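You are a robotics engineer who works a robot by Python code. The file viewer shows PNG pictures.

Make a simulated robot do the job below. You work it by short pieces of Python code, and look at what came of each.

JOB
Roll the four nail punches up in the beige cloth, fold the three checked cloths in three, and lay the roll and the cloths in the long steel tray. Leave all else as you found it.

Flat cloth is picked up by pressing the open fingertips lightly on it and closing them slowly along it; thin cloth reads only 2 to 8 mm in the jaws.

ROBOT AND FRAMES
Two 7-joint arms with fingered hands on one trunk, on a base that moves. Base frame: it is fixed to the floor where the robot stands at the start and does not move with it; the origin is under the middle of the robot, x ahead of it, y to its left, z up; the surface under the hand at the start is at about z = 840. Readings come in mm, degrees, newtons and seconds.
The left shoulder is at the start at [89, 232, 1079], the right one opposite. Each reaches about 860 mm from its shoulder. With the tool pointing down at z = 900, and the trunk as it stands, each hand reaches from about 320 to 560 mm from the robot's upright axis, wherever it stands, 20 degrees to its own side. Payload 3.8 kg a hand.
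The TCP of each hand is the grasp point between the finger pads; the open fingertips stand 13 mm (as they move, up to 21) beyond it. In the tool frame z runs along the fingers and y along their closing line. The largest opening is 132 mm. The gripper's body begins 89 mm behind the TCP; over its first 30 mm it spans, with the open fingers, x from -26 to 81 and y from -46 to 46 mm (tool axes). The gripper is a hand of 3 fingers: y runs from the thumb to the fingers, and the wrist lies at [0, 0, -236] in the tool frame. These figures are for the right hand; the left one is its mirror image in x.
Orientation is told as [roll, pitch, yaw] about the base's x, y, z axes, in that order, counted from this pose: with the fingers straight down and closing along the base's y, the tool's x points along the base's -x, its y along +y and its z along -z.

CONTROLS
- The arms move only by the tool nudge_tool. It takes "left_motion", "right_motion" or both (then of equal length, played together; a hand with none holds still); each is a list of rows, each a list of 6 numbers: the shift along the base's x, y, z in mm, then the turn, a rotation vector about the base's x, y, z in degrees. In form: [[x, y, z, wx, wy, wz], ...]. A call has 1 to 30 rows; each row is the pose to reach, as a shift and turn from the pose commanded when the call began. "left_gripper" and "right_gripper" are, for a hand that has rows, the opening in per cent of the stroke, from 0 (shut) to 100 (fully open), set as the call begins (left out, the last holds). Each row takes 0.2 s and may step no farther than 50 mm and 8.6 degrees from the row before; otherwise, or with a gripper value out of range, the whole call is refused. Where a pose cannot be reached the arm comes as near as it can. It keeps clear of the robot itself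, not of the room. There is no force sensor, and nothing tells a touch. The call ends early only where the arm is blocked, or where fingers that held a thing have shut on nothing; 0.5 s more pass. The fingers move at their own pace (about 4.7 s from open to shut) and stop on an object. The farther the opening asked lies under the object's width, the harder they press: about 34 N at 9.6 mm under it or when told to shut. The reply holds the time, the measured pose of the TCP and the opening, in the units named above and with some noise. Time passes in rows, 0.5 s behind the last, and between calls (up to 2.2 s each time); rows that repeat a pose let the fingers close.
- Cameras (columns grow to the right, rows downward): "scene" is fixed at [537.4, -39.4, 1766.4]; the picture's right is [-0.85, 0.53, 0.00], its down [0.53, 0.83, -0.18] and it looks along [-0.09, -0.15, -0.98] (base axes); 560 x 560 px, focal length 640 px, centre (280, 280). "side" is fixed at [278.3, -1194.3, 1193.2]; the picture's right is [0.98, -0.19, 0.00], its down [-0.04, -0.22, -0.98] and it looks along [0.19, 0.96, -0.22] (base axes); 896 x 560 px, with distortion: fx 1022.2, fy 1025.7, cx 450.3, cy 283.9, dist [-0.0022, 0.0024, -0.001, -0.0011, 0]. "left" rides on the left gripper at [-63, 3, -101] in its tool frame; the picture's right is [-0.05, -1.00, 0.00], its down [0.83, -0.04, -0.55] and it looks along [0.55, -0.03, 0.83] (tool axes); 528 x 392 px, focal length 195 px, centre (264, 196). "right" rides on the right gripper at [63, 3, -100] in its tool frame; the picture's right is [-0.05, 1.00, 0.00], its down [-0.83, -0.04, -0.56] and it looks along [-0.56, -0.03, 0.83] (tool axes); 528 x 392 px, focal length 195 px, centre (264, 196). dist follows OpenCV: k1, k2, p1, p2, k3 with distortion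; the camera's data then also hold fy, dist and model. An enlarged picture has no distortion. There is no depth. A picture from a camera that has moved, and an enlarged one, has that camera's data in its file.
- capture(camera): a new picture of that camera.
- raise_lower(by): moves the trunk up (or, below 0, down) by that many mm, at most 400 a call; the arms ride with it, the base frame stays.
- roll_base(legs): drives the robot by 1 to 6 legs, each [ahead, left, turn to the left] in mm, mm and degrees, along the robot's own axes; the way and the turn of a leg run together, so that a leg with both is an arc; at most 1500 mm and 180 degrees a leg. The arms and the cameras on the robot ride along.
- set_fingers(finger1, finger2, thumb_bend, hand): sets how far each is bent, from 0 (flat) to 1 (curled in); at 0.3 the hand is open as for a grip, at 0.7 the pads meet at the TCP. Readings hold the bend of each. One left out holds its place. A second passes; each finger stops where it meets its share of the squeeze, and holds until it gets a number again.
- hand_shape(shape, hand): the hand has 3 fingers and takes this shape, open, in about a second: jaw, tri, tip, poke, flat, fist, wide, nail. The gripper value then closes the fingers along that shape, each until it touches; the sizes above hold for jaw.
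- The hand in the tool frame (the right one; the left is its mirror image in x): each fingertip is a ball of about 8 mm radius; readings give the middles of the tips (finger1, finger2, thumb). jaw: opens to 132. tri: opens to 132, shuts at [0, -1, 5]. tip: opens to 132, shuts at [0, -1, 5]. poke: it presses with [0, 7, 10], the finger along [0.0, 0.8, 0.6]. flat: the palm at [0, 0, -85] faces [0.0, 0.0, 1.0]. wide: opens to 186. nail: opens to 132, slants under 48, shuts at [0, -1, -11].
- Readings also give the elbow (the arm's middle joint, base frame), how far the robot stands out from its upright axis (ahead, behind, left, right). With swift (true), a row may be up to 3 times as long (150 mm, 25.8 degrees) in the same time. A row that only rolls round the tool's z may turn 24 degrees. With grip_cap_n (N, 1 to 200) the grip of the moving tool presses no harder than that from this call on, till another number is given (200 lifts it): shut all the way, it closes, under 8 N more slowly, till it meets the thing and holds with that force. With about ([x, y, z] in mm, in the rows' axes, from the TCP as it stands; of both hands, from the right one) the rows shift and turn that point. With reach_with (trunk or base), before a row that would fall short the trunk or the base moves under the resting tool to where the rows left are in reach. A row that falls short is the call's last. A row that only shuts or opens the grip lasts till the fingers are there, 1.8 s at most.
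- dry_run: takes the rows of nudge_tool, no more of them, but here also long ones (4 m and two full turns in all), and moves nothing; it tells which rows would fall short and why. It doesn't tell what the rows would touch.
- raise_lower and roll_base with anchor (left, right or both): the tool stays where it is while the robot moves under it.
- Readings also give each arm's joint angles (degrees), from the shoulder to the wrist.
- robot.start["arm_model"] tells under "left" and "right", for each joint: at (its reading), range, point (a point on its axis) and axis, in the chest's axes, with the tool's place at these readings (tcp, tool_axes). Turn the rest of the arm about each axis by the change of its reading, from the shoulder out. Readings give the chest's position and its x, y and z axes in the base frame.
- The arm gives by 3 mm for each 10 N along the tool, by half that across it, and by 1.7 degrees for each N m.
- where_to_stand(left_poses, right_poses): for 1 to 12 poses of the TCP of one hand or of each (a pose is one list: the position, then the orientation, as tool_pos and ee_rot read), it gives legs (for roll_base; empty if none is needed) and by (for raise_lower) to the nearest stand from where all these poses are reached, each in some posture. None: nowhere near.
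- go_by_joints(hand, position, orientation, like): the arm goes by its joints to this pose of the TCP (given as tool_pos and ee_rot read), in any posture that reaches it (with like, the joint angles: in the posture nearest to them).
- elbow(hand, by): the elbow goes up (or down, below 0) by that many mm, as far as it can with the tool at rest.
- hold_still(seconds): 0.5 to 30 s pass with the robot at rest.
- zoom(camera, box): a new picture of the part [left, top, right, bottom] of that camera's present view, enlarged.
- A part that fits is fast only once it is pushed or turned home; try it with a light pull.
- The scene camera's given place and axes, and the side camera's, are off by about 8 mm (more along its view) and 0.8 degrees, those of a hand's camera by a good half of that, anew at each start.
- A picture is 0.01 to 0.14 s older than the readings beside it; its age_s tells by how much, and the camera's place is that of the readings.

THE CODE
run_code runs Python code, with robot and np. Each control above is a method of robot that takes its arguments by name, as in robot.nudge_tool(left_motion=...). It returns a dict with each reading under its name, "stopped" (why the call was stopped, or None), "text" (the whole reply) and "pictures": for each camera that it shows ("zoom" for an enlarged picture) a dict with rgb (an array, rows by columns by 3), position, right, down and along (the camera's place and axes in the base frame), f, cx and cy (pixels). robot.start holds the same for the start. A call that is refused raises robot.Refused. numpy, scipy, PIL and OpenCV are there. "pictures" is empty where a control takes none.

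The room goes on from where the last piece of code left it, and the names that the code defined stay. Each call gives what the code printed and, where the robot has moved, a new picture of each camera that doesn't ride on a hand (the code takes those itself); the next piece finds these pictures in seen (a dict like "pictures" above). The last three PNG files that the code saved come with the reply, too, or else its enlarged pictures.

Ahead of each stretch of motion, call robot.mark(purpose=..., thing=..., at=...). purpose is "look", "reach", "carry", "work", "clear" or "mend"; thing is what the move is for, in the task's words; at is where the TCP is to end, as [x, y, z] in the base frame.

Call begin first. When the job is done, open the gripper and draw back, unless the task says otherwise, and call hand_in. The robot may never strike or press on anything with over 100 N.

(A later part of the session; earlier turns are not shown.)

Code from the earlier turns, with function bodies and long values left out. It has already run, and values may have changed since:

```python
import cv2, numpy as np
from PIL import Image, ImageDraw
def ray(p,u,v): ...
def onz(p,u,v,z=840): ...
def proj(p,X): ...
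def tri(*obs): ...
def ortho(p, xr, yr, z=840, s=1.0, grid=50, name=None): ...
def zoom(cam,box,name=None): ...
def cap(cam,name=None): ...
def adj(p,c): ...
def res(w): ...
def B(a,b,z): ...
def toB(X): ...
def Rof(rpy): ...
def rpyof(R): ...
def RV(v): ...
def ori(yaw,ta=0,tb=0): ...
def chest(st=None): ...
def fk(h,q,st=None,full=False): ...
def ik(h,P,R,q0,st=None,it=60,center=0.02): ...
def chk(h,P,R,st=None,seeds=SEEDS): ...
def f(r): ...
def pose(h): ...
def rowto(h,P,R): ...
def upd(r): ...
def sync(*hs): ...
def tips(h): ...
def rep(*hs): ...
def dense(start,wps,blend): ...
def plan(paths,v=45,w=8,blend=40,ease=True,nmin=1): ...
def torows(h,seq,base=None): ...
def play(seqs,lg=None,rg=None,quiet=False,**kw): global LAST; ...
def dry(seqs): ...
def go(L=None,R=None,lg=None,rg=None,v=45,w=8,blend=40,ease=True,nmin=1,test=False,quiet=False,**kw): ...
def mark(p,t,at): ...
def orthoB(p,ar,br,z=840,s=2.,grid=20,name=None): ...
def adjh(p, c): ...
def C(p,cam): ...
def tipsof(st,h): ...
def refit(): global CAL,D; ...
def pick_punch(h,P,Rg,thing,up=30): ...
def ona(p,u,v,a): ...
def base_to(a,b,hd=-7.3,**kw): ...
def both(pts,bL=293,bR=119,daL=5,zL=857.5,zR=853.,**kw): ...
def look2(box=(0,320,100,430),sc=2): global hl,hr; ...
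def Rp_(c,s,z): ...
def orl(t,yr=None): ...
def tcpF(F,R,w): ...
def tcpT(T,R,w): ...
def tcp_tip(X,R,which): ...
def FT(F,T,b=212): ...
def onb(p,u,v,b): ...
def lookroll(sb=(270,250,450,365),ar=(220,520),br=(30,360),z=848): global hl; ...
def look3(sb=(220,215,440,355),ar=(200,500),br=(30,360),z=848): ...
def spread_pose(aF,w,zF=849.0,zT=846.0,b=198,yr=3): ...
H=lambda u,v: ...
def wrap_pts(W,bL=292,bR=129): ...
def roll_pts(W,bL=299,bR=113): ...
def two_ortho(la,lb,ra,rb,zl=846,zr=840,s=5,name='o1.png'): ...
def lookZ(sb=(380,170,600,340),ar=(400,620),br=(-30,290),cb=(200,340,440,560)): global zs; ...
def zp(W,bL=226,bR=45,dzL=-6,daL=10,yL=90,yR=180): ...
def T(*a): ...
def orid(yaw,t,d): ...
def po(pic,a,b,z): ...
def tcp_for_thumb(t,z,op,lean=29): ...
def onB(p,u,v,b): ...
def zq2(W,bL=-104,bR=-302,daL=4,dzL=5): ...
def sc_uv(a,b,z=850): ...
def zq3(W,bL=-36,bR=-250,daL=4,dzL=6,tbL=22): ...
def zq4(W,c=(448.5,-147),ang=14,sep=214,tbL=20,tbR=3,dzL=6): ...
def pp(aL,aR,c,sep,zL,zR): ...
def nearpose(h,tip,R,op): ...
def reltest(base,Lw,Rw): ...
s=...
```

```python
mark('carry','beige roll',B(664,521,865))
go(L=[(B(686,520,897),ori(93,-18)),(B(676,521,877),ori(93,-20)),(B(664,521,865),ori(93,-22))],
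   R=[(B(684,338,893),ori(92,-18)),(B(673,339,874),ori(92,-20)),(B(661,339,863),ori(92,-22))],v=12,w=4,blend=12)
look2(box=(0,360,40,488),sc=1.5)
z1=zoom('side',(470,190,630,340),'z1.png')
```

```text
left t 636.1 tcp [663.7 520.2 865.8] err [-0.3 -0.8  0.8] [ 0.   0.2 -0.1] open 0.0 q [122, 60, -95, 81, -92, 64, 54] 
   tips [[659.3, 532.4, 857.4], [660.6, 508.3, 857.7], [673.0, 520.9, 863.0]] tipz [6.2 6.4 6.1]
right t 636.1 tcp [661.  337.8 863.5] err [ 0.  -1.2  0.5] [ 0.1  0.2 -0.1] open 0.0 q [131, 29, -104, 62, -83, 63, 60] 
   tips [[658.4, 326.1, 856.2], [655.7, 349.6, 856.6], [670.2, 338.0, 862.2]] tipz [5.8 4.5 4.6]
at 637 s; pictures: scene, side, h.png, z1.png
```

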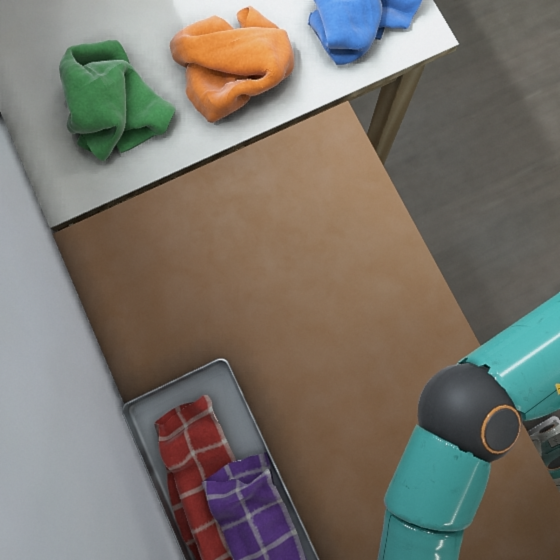

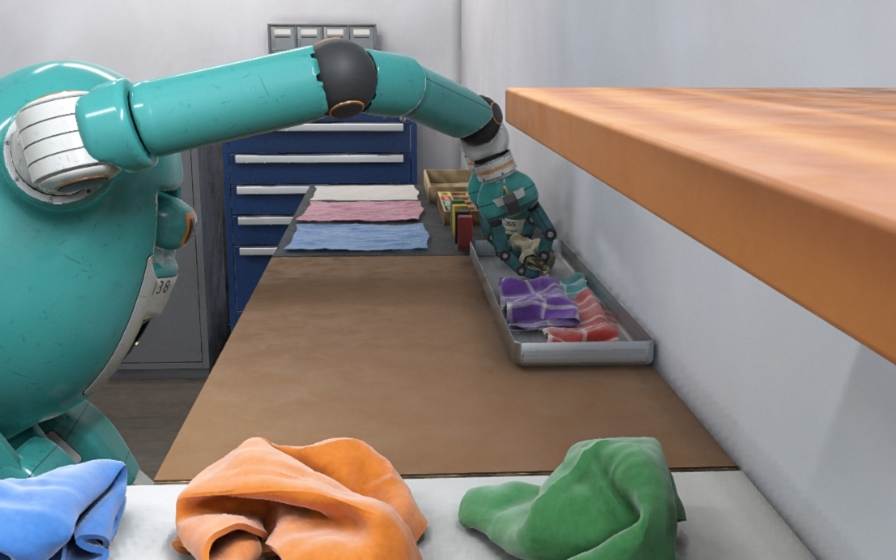

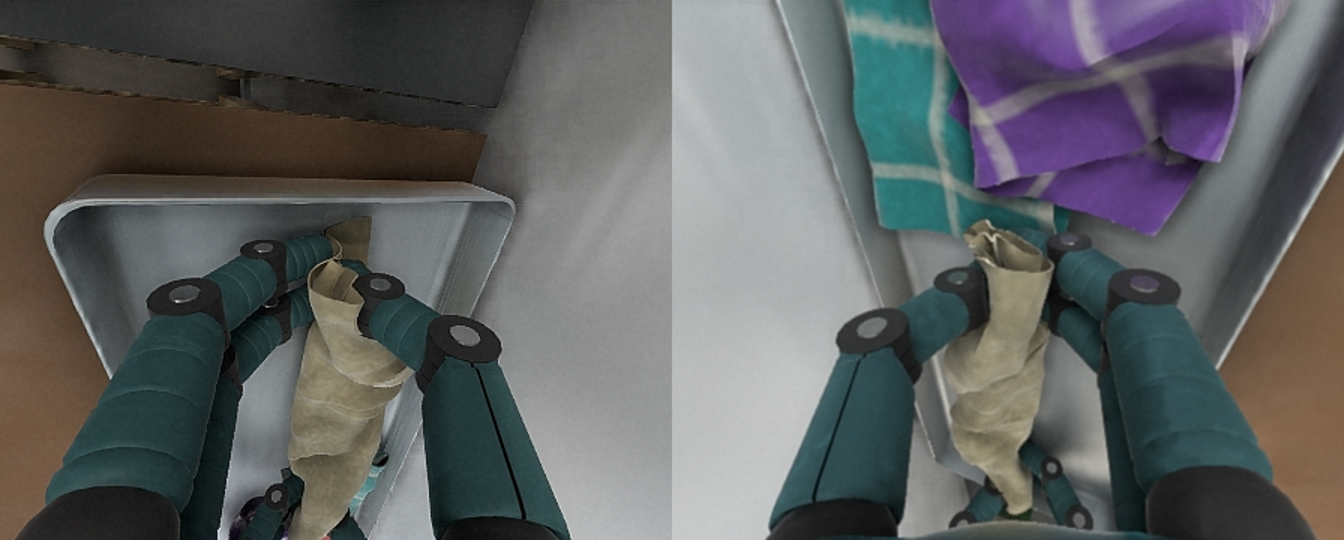

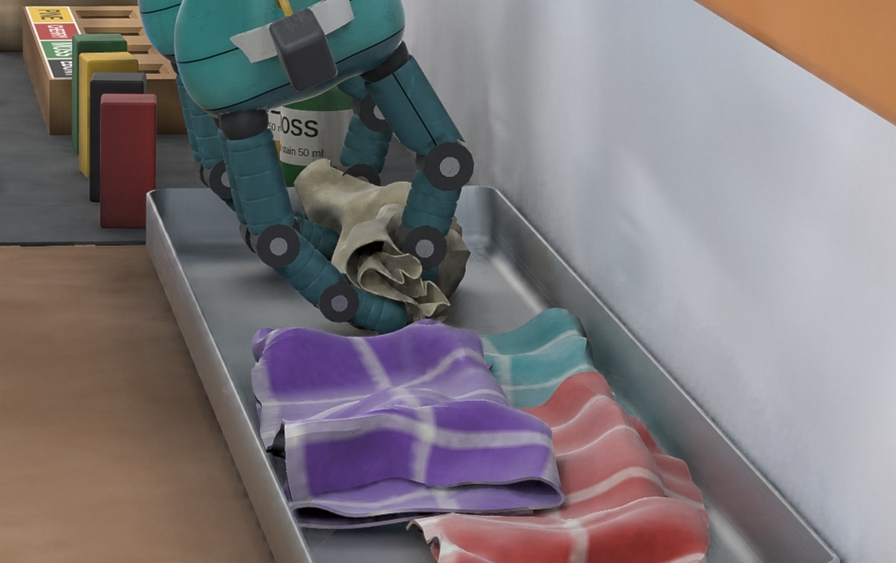

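```python
mark('clear','beige roll',B(662,520,876))
N=11;ks=[(k+1)/N for k in range(N)]
s={'left':[(B(664-2*k,521-1*k,865+10*min(1,k*1.3)),ori(93,-22+8*k)) for k in ks],'right':[(B(661-1*k,339+1*k,863+11*min(1,k*1.3)),ori(92,-22+7*k)) for k in ks]}
print(dry(s))
play(s,lg=60,rg=60)
look2(box=(0,360,40,488),sc=1.5)
z1=zoom('side',(470,190,630,340),'z1.png')
```

```text
every row is in reach
left t 639.5 tcp [661.6 518.9 875.2] err [-0.4 -1.1  0.2] [ 0.1 -0.1 -0.2] open 60.3 q [122, 56, -93, 71, -84, 72, 45] 
   tips [[625.5, 529.3, 861.7], [626.4, 505.3, 861.3], [700.5, 521.1, 881.3]] tipz [4.3 4.9 3.6]
right t 639.5 tcp [659.6 338.7 874.6] err [-0.4 -1.3  0.6] [ 0.2 -0.  -0.2] open 60.3 q [130, 26, -100, 52, -76, 70, 50] 
   tips [[624.0, 324.9, 860.4], [624.1, 349.7, 859.7], [697.9, 340.3, 880.4]] tipz [4.5 5.2 4.3]
at 639 s; pictures: scene, side, h.png, z1.png
```

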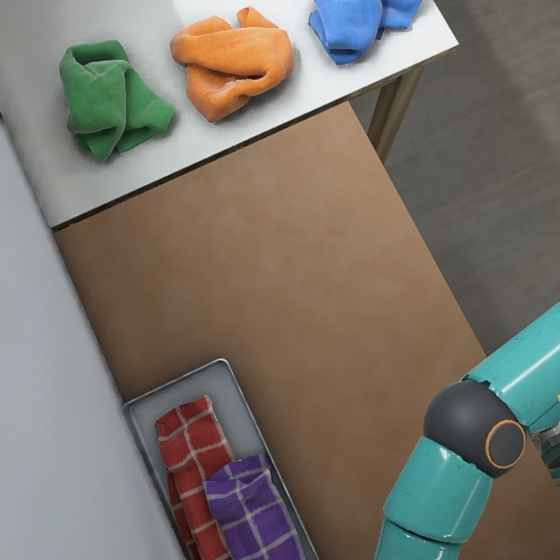

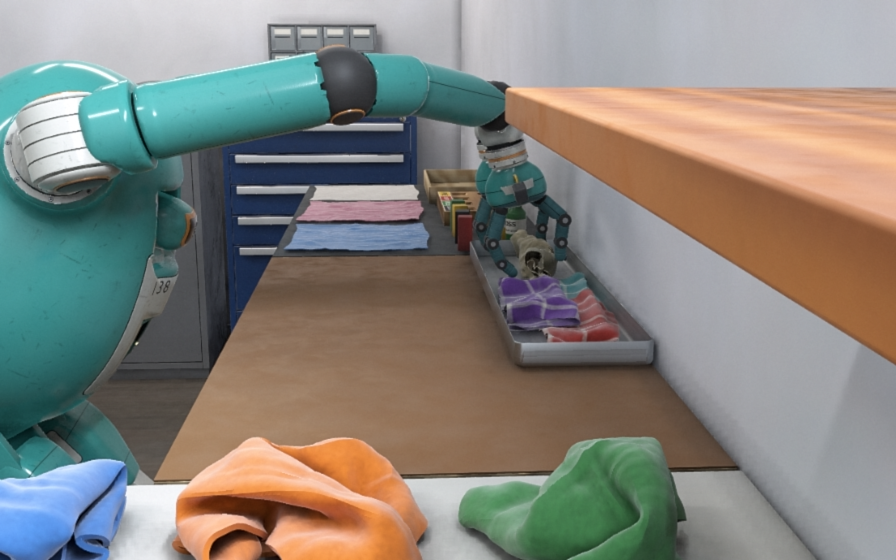

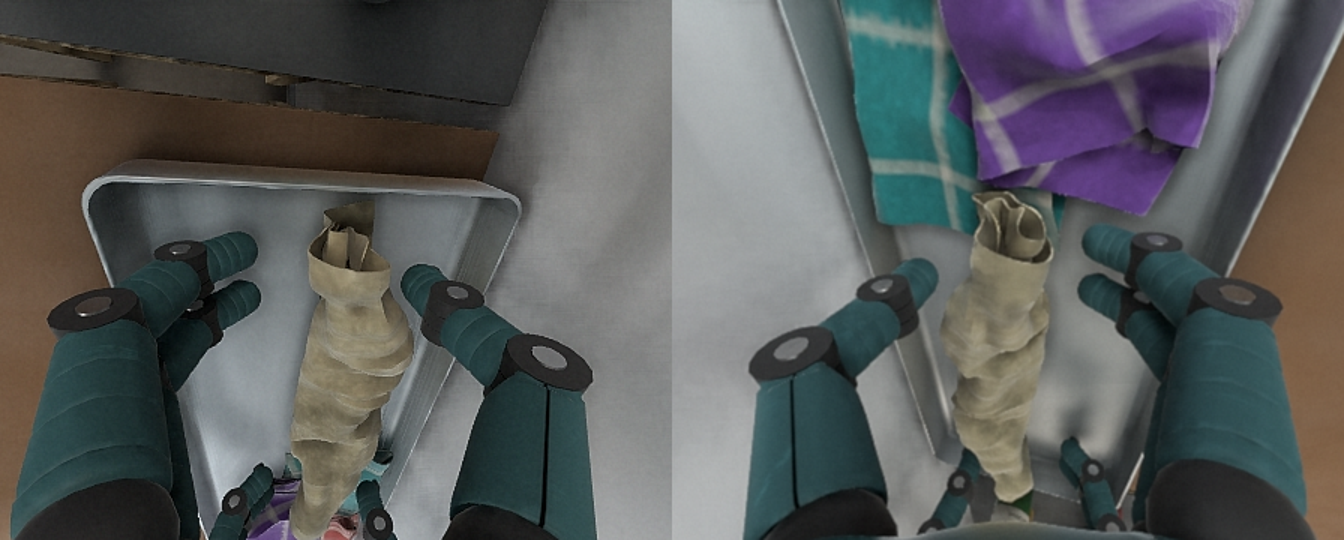

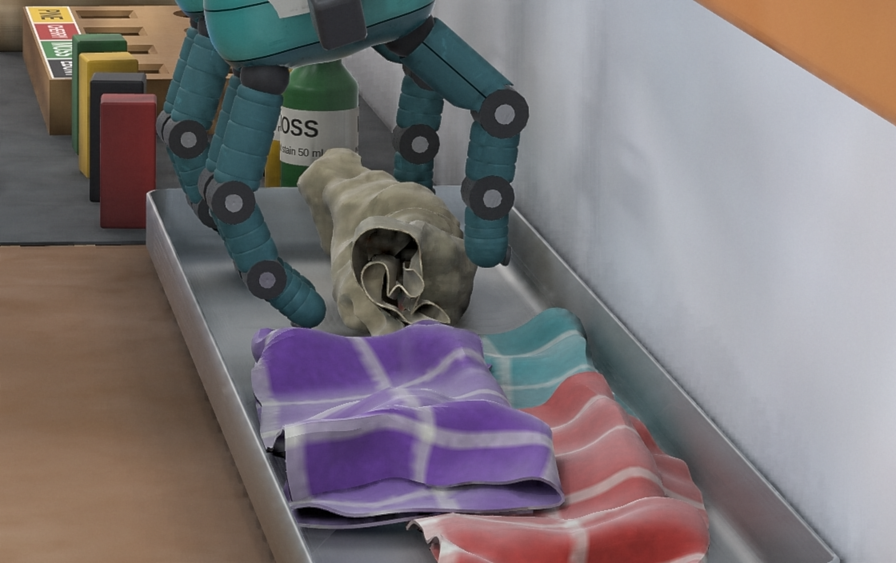

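```python
mark('clear','beige roll',B(625,505,975))
go(L=[(B(661,519,925),ori(93,-14)),(B(625,505,975),ori(93,-16))],R=[(B(659,339,922),ori(92,-15)),(B(622,300,972),ori(92,-16))],v=28,blend=25)
look2(box=(0,392,20,508),sc=1.4)
z1=zoom('side',(460,215,665,375),'z1.png')
two_ortho((560,760),(300,580),(560,760),(130,410),zl=865,zr=852,s=2.5)
```

```text
left t 641.3 tcp [624.5 504.1 975.1] err [-0.5 -0.9  0.1] [-0.3 -0.  -0.1] open 60.3 q [133, 61, -92, 81, -81, 79, 51] 
   tips [[588.8, 514.4, 960.3], [589.8, 490.3, 960.1], [663.1, 506.5, 982.4]] tipz [4.3 4.9 3.6]
right t 641.3 tcp [621.1 299.1 972.2] err [-0.9 -0.9  0.2] [ 0.1  0.1 -0.2] open 60.3 q [140, 40, -98, 70, -75, 76, 55] 
   tips [[585.7, 285.4, 957.4], [585.9, 310.2, 956.8], [659.3, 300.8, 978.6]] tipz [4.5 5.2 4.3]
at 641 s; pictures: scene, side, h.png, z1.png, o1.png
```

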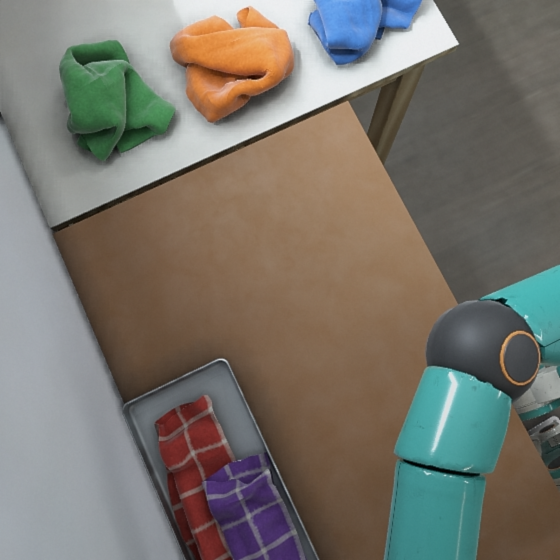

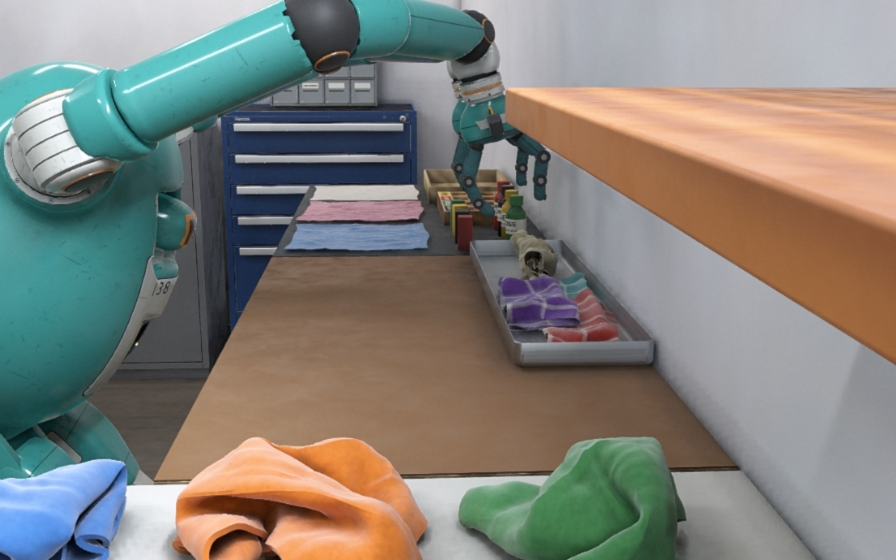

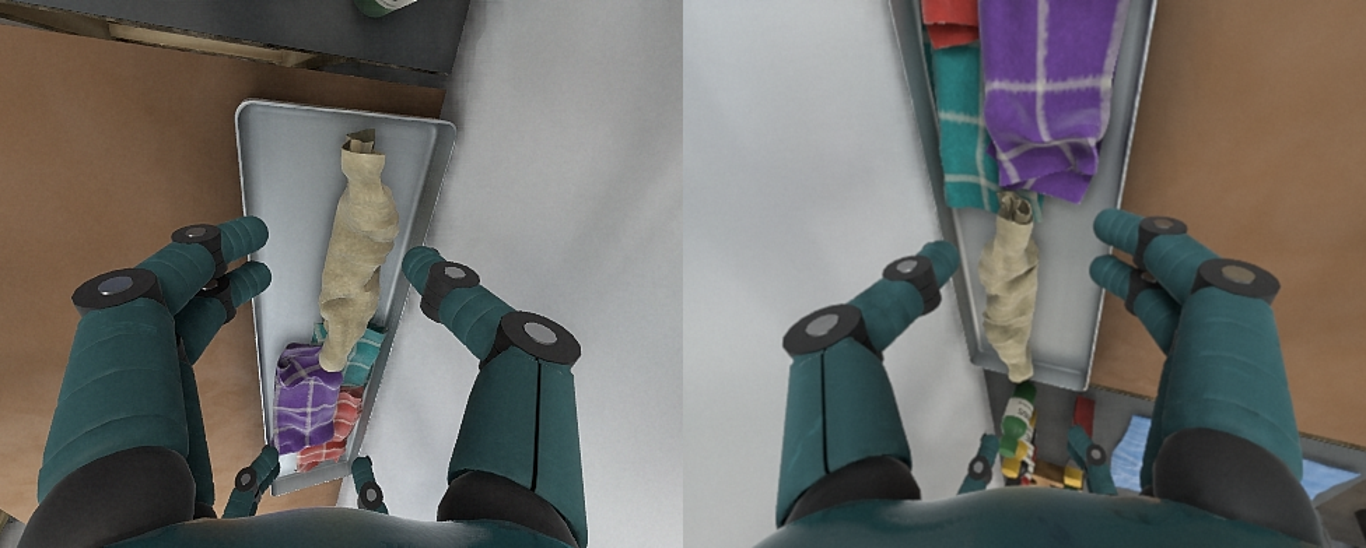

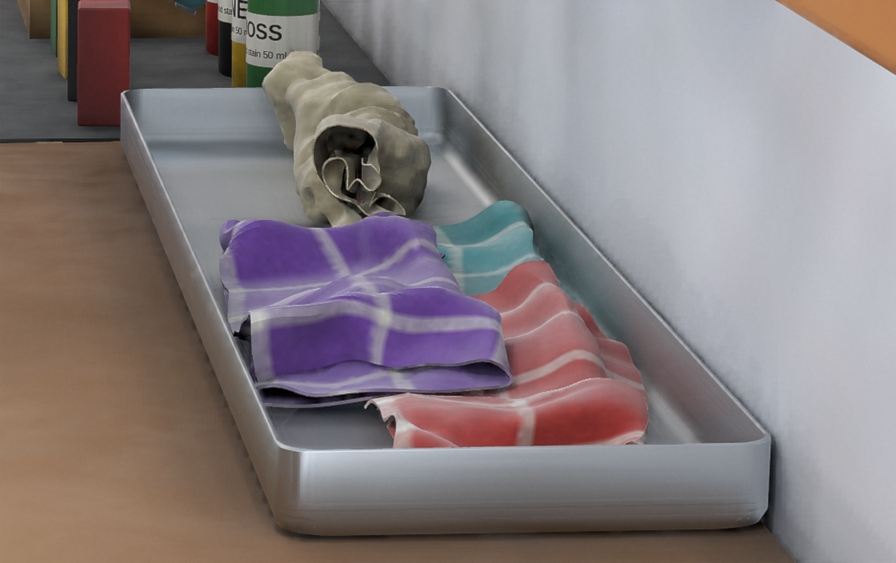

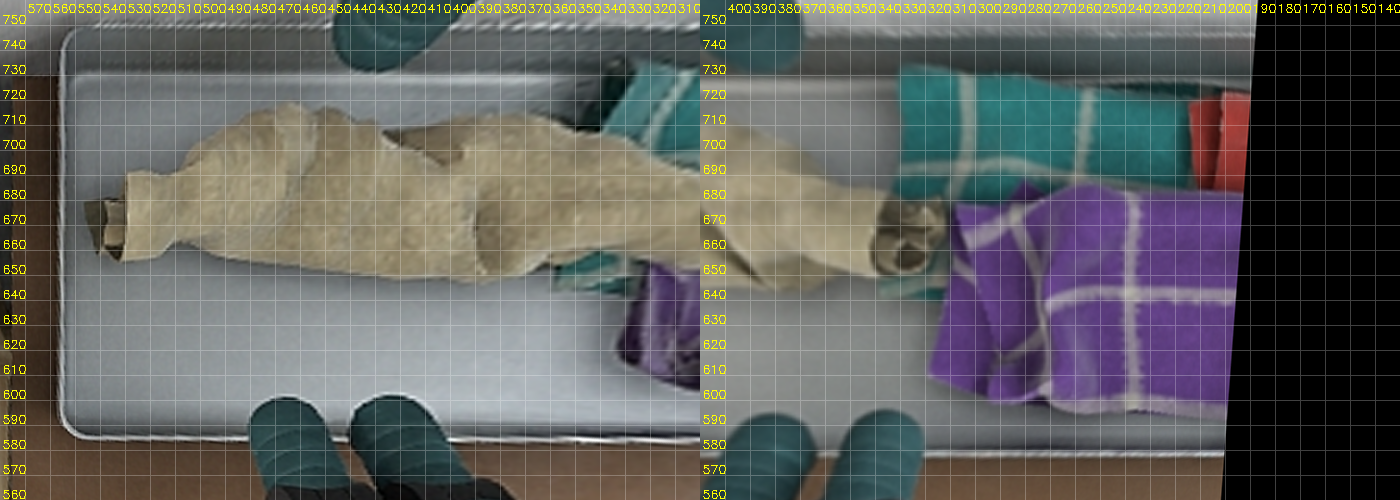

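```python
mark('clear','long steel tray',B(440,480,1000))
go(L=[(B(440,480,1000),ori(93,-8))],R=[(B(440,230,997),ori(92,-8))],v=40)
sc=cap('scene');sd=cap('side')
s0=robot.start['pictures']
Image.fromarray(np.hstack([s0['scene']['rgb'],sc['rgb']])).save('cmp_scene.png')
Image.fromarray(np.vstack([s0['side']['rgb'],sd['rgb']])).save('cmp_side.png')
z1=zoom('side',(495,222,645,352),'z1.png')
```

```text
left t 643.2 tcp [439.5 479.1 999.8] err [-0.5 -0.9 -0.2] [-0.1 -0.1 -0.1] open 60.3 q [141, 74, -88, 116, -70, 87, 74] 
   tips [[402.1, 489.5, 990.1], [403.0, 465.4, 989.7], [478.7, 481.4, 1001.8]] tipz [4.3 4.9 3.6]
right t 643.2 tcp [439.5 228.9 997.2] err [-0.5 -1.1  0.2] [-0.  -0.  -0.2] open 60.3 q [150, 64, -98, 112, -66, 80, 73] 
   tips [[402.4, 215.1, 987.5], [402.4, 239.9, 986.7], [478.2, 230.6, 998.3]] tipz [4.5 5.2 4.3]
at 643 s; pictures: scene, side, cmp_scene.png, cmp_side.png, z1.png
```

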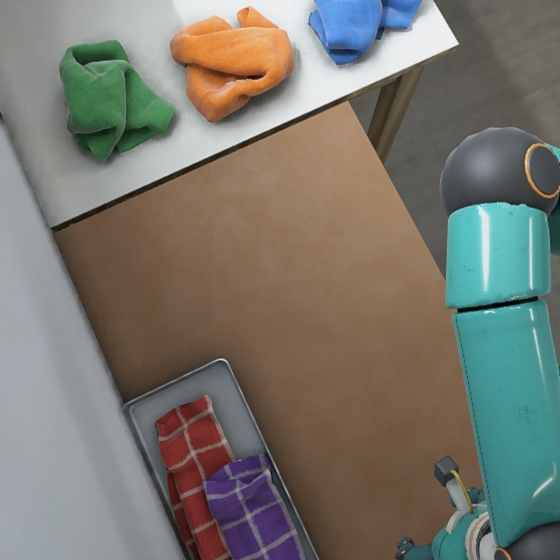

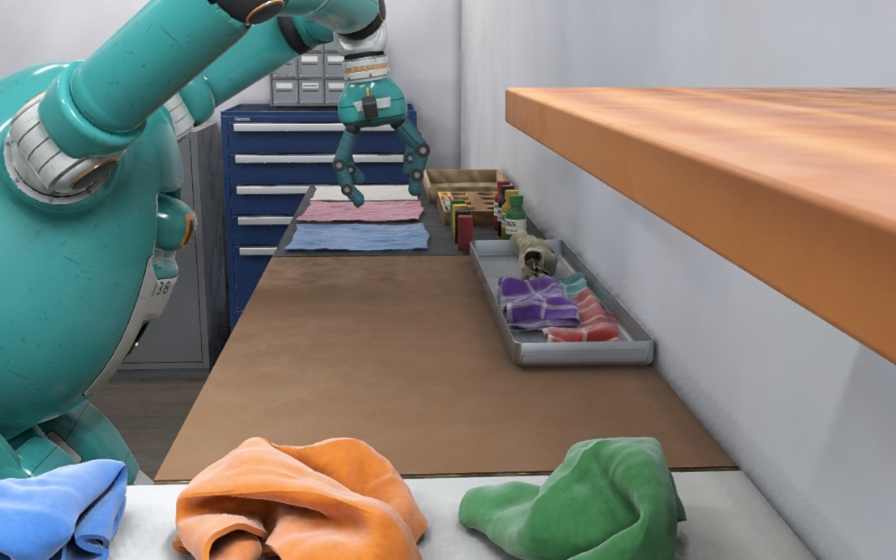

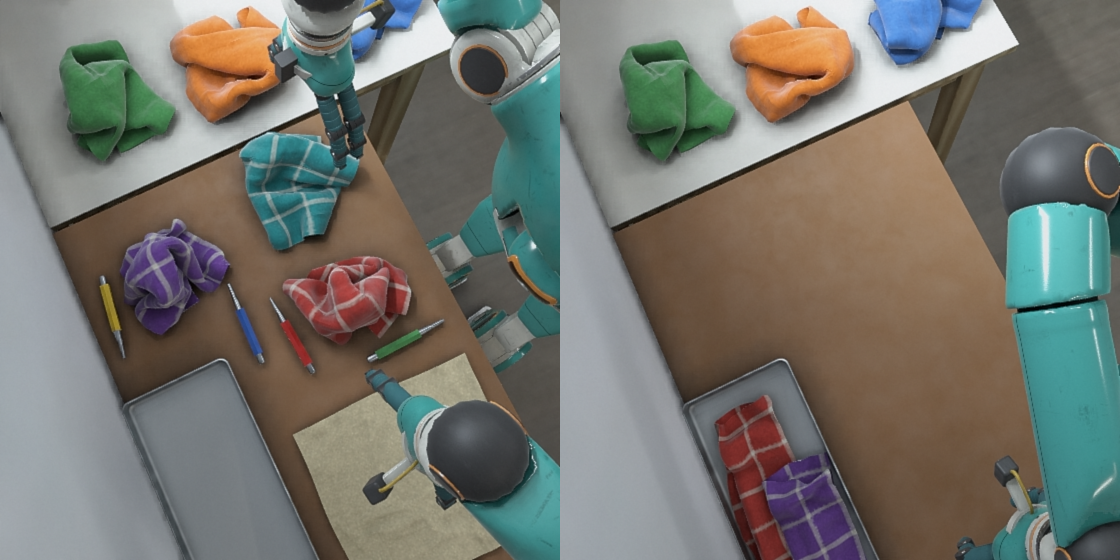

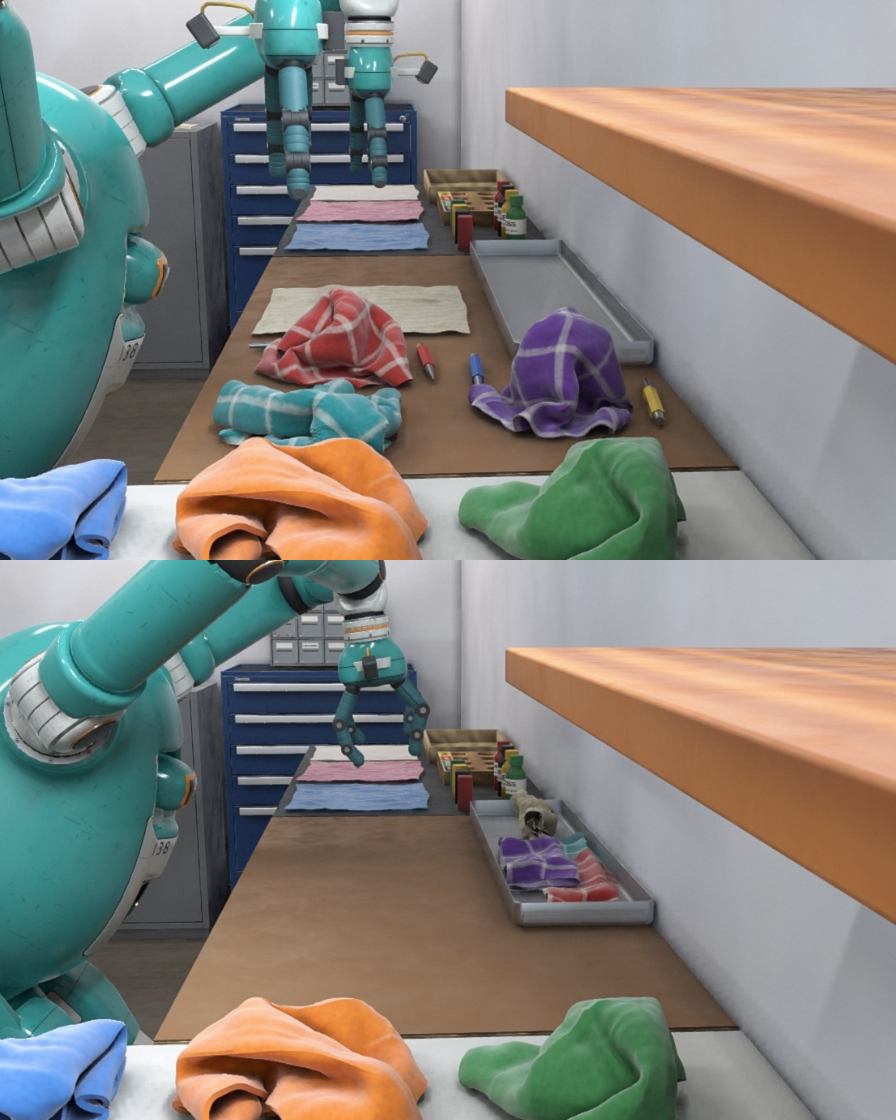

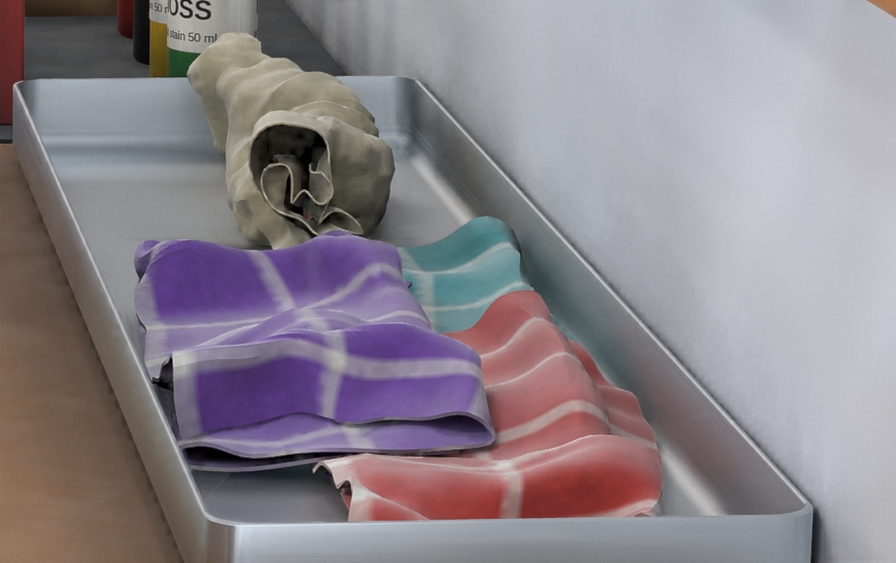

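Request:
hand_in()

```text
Handed in.
```

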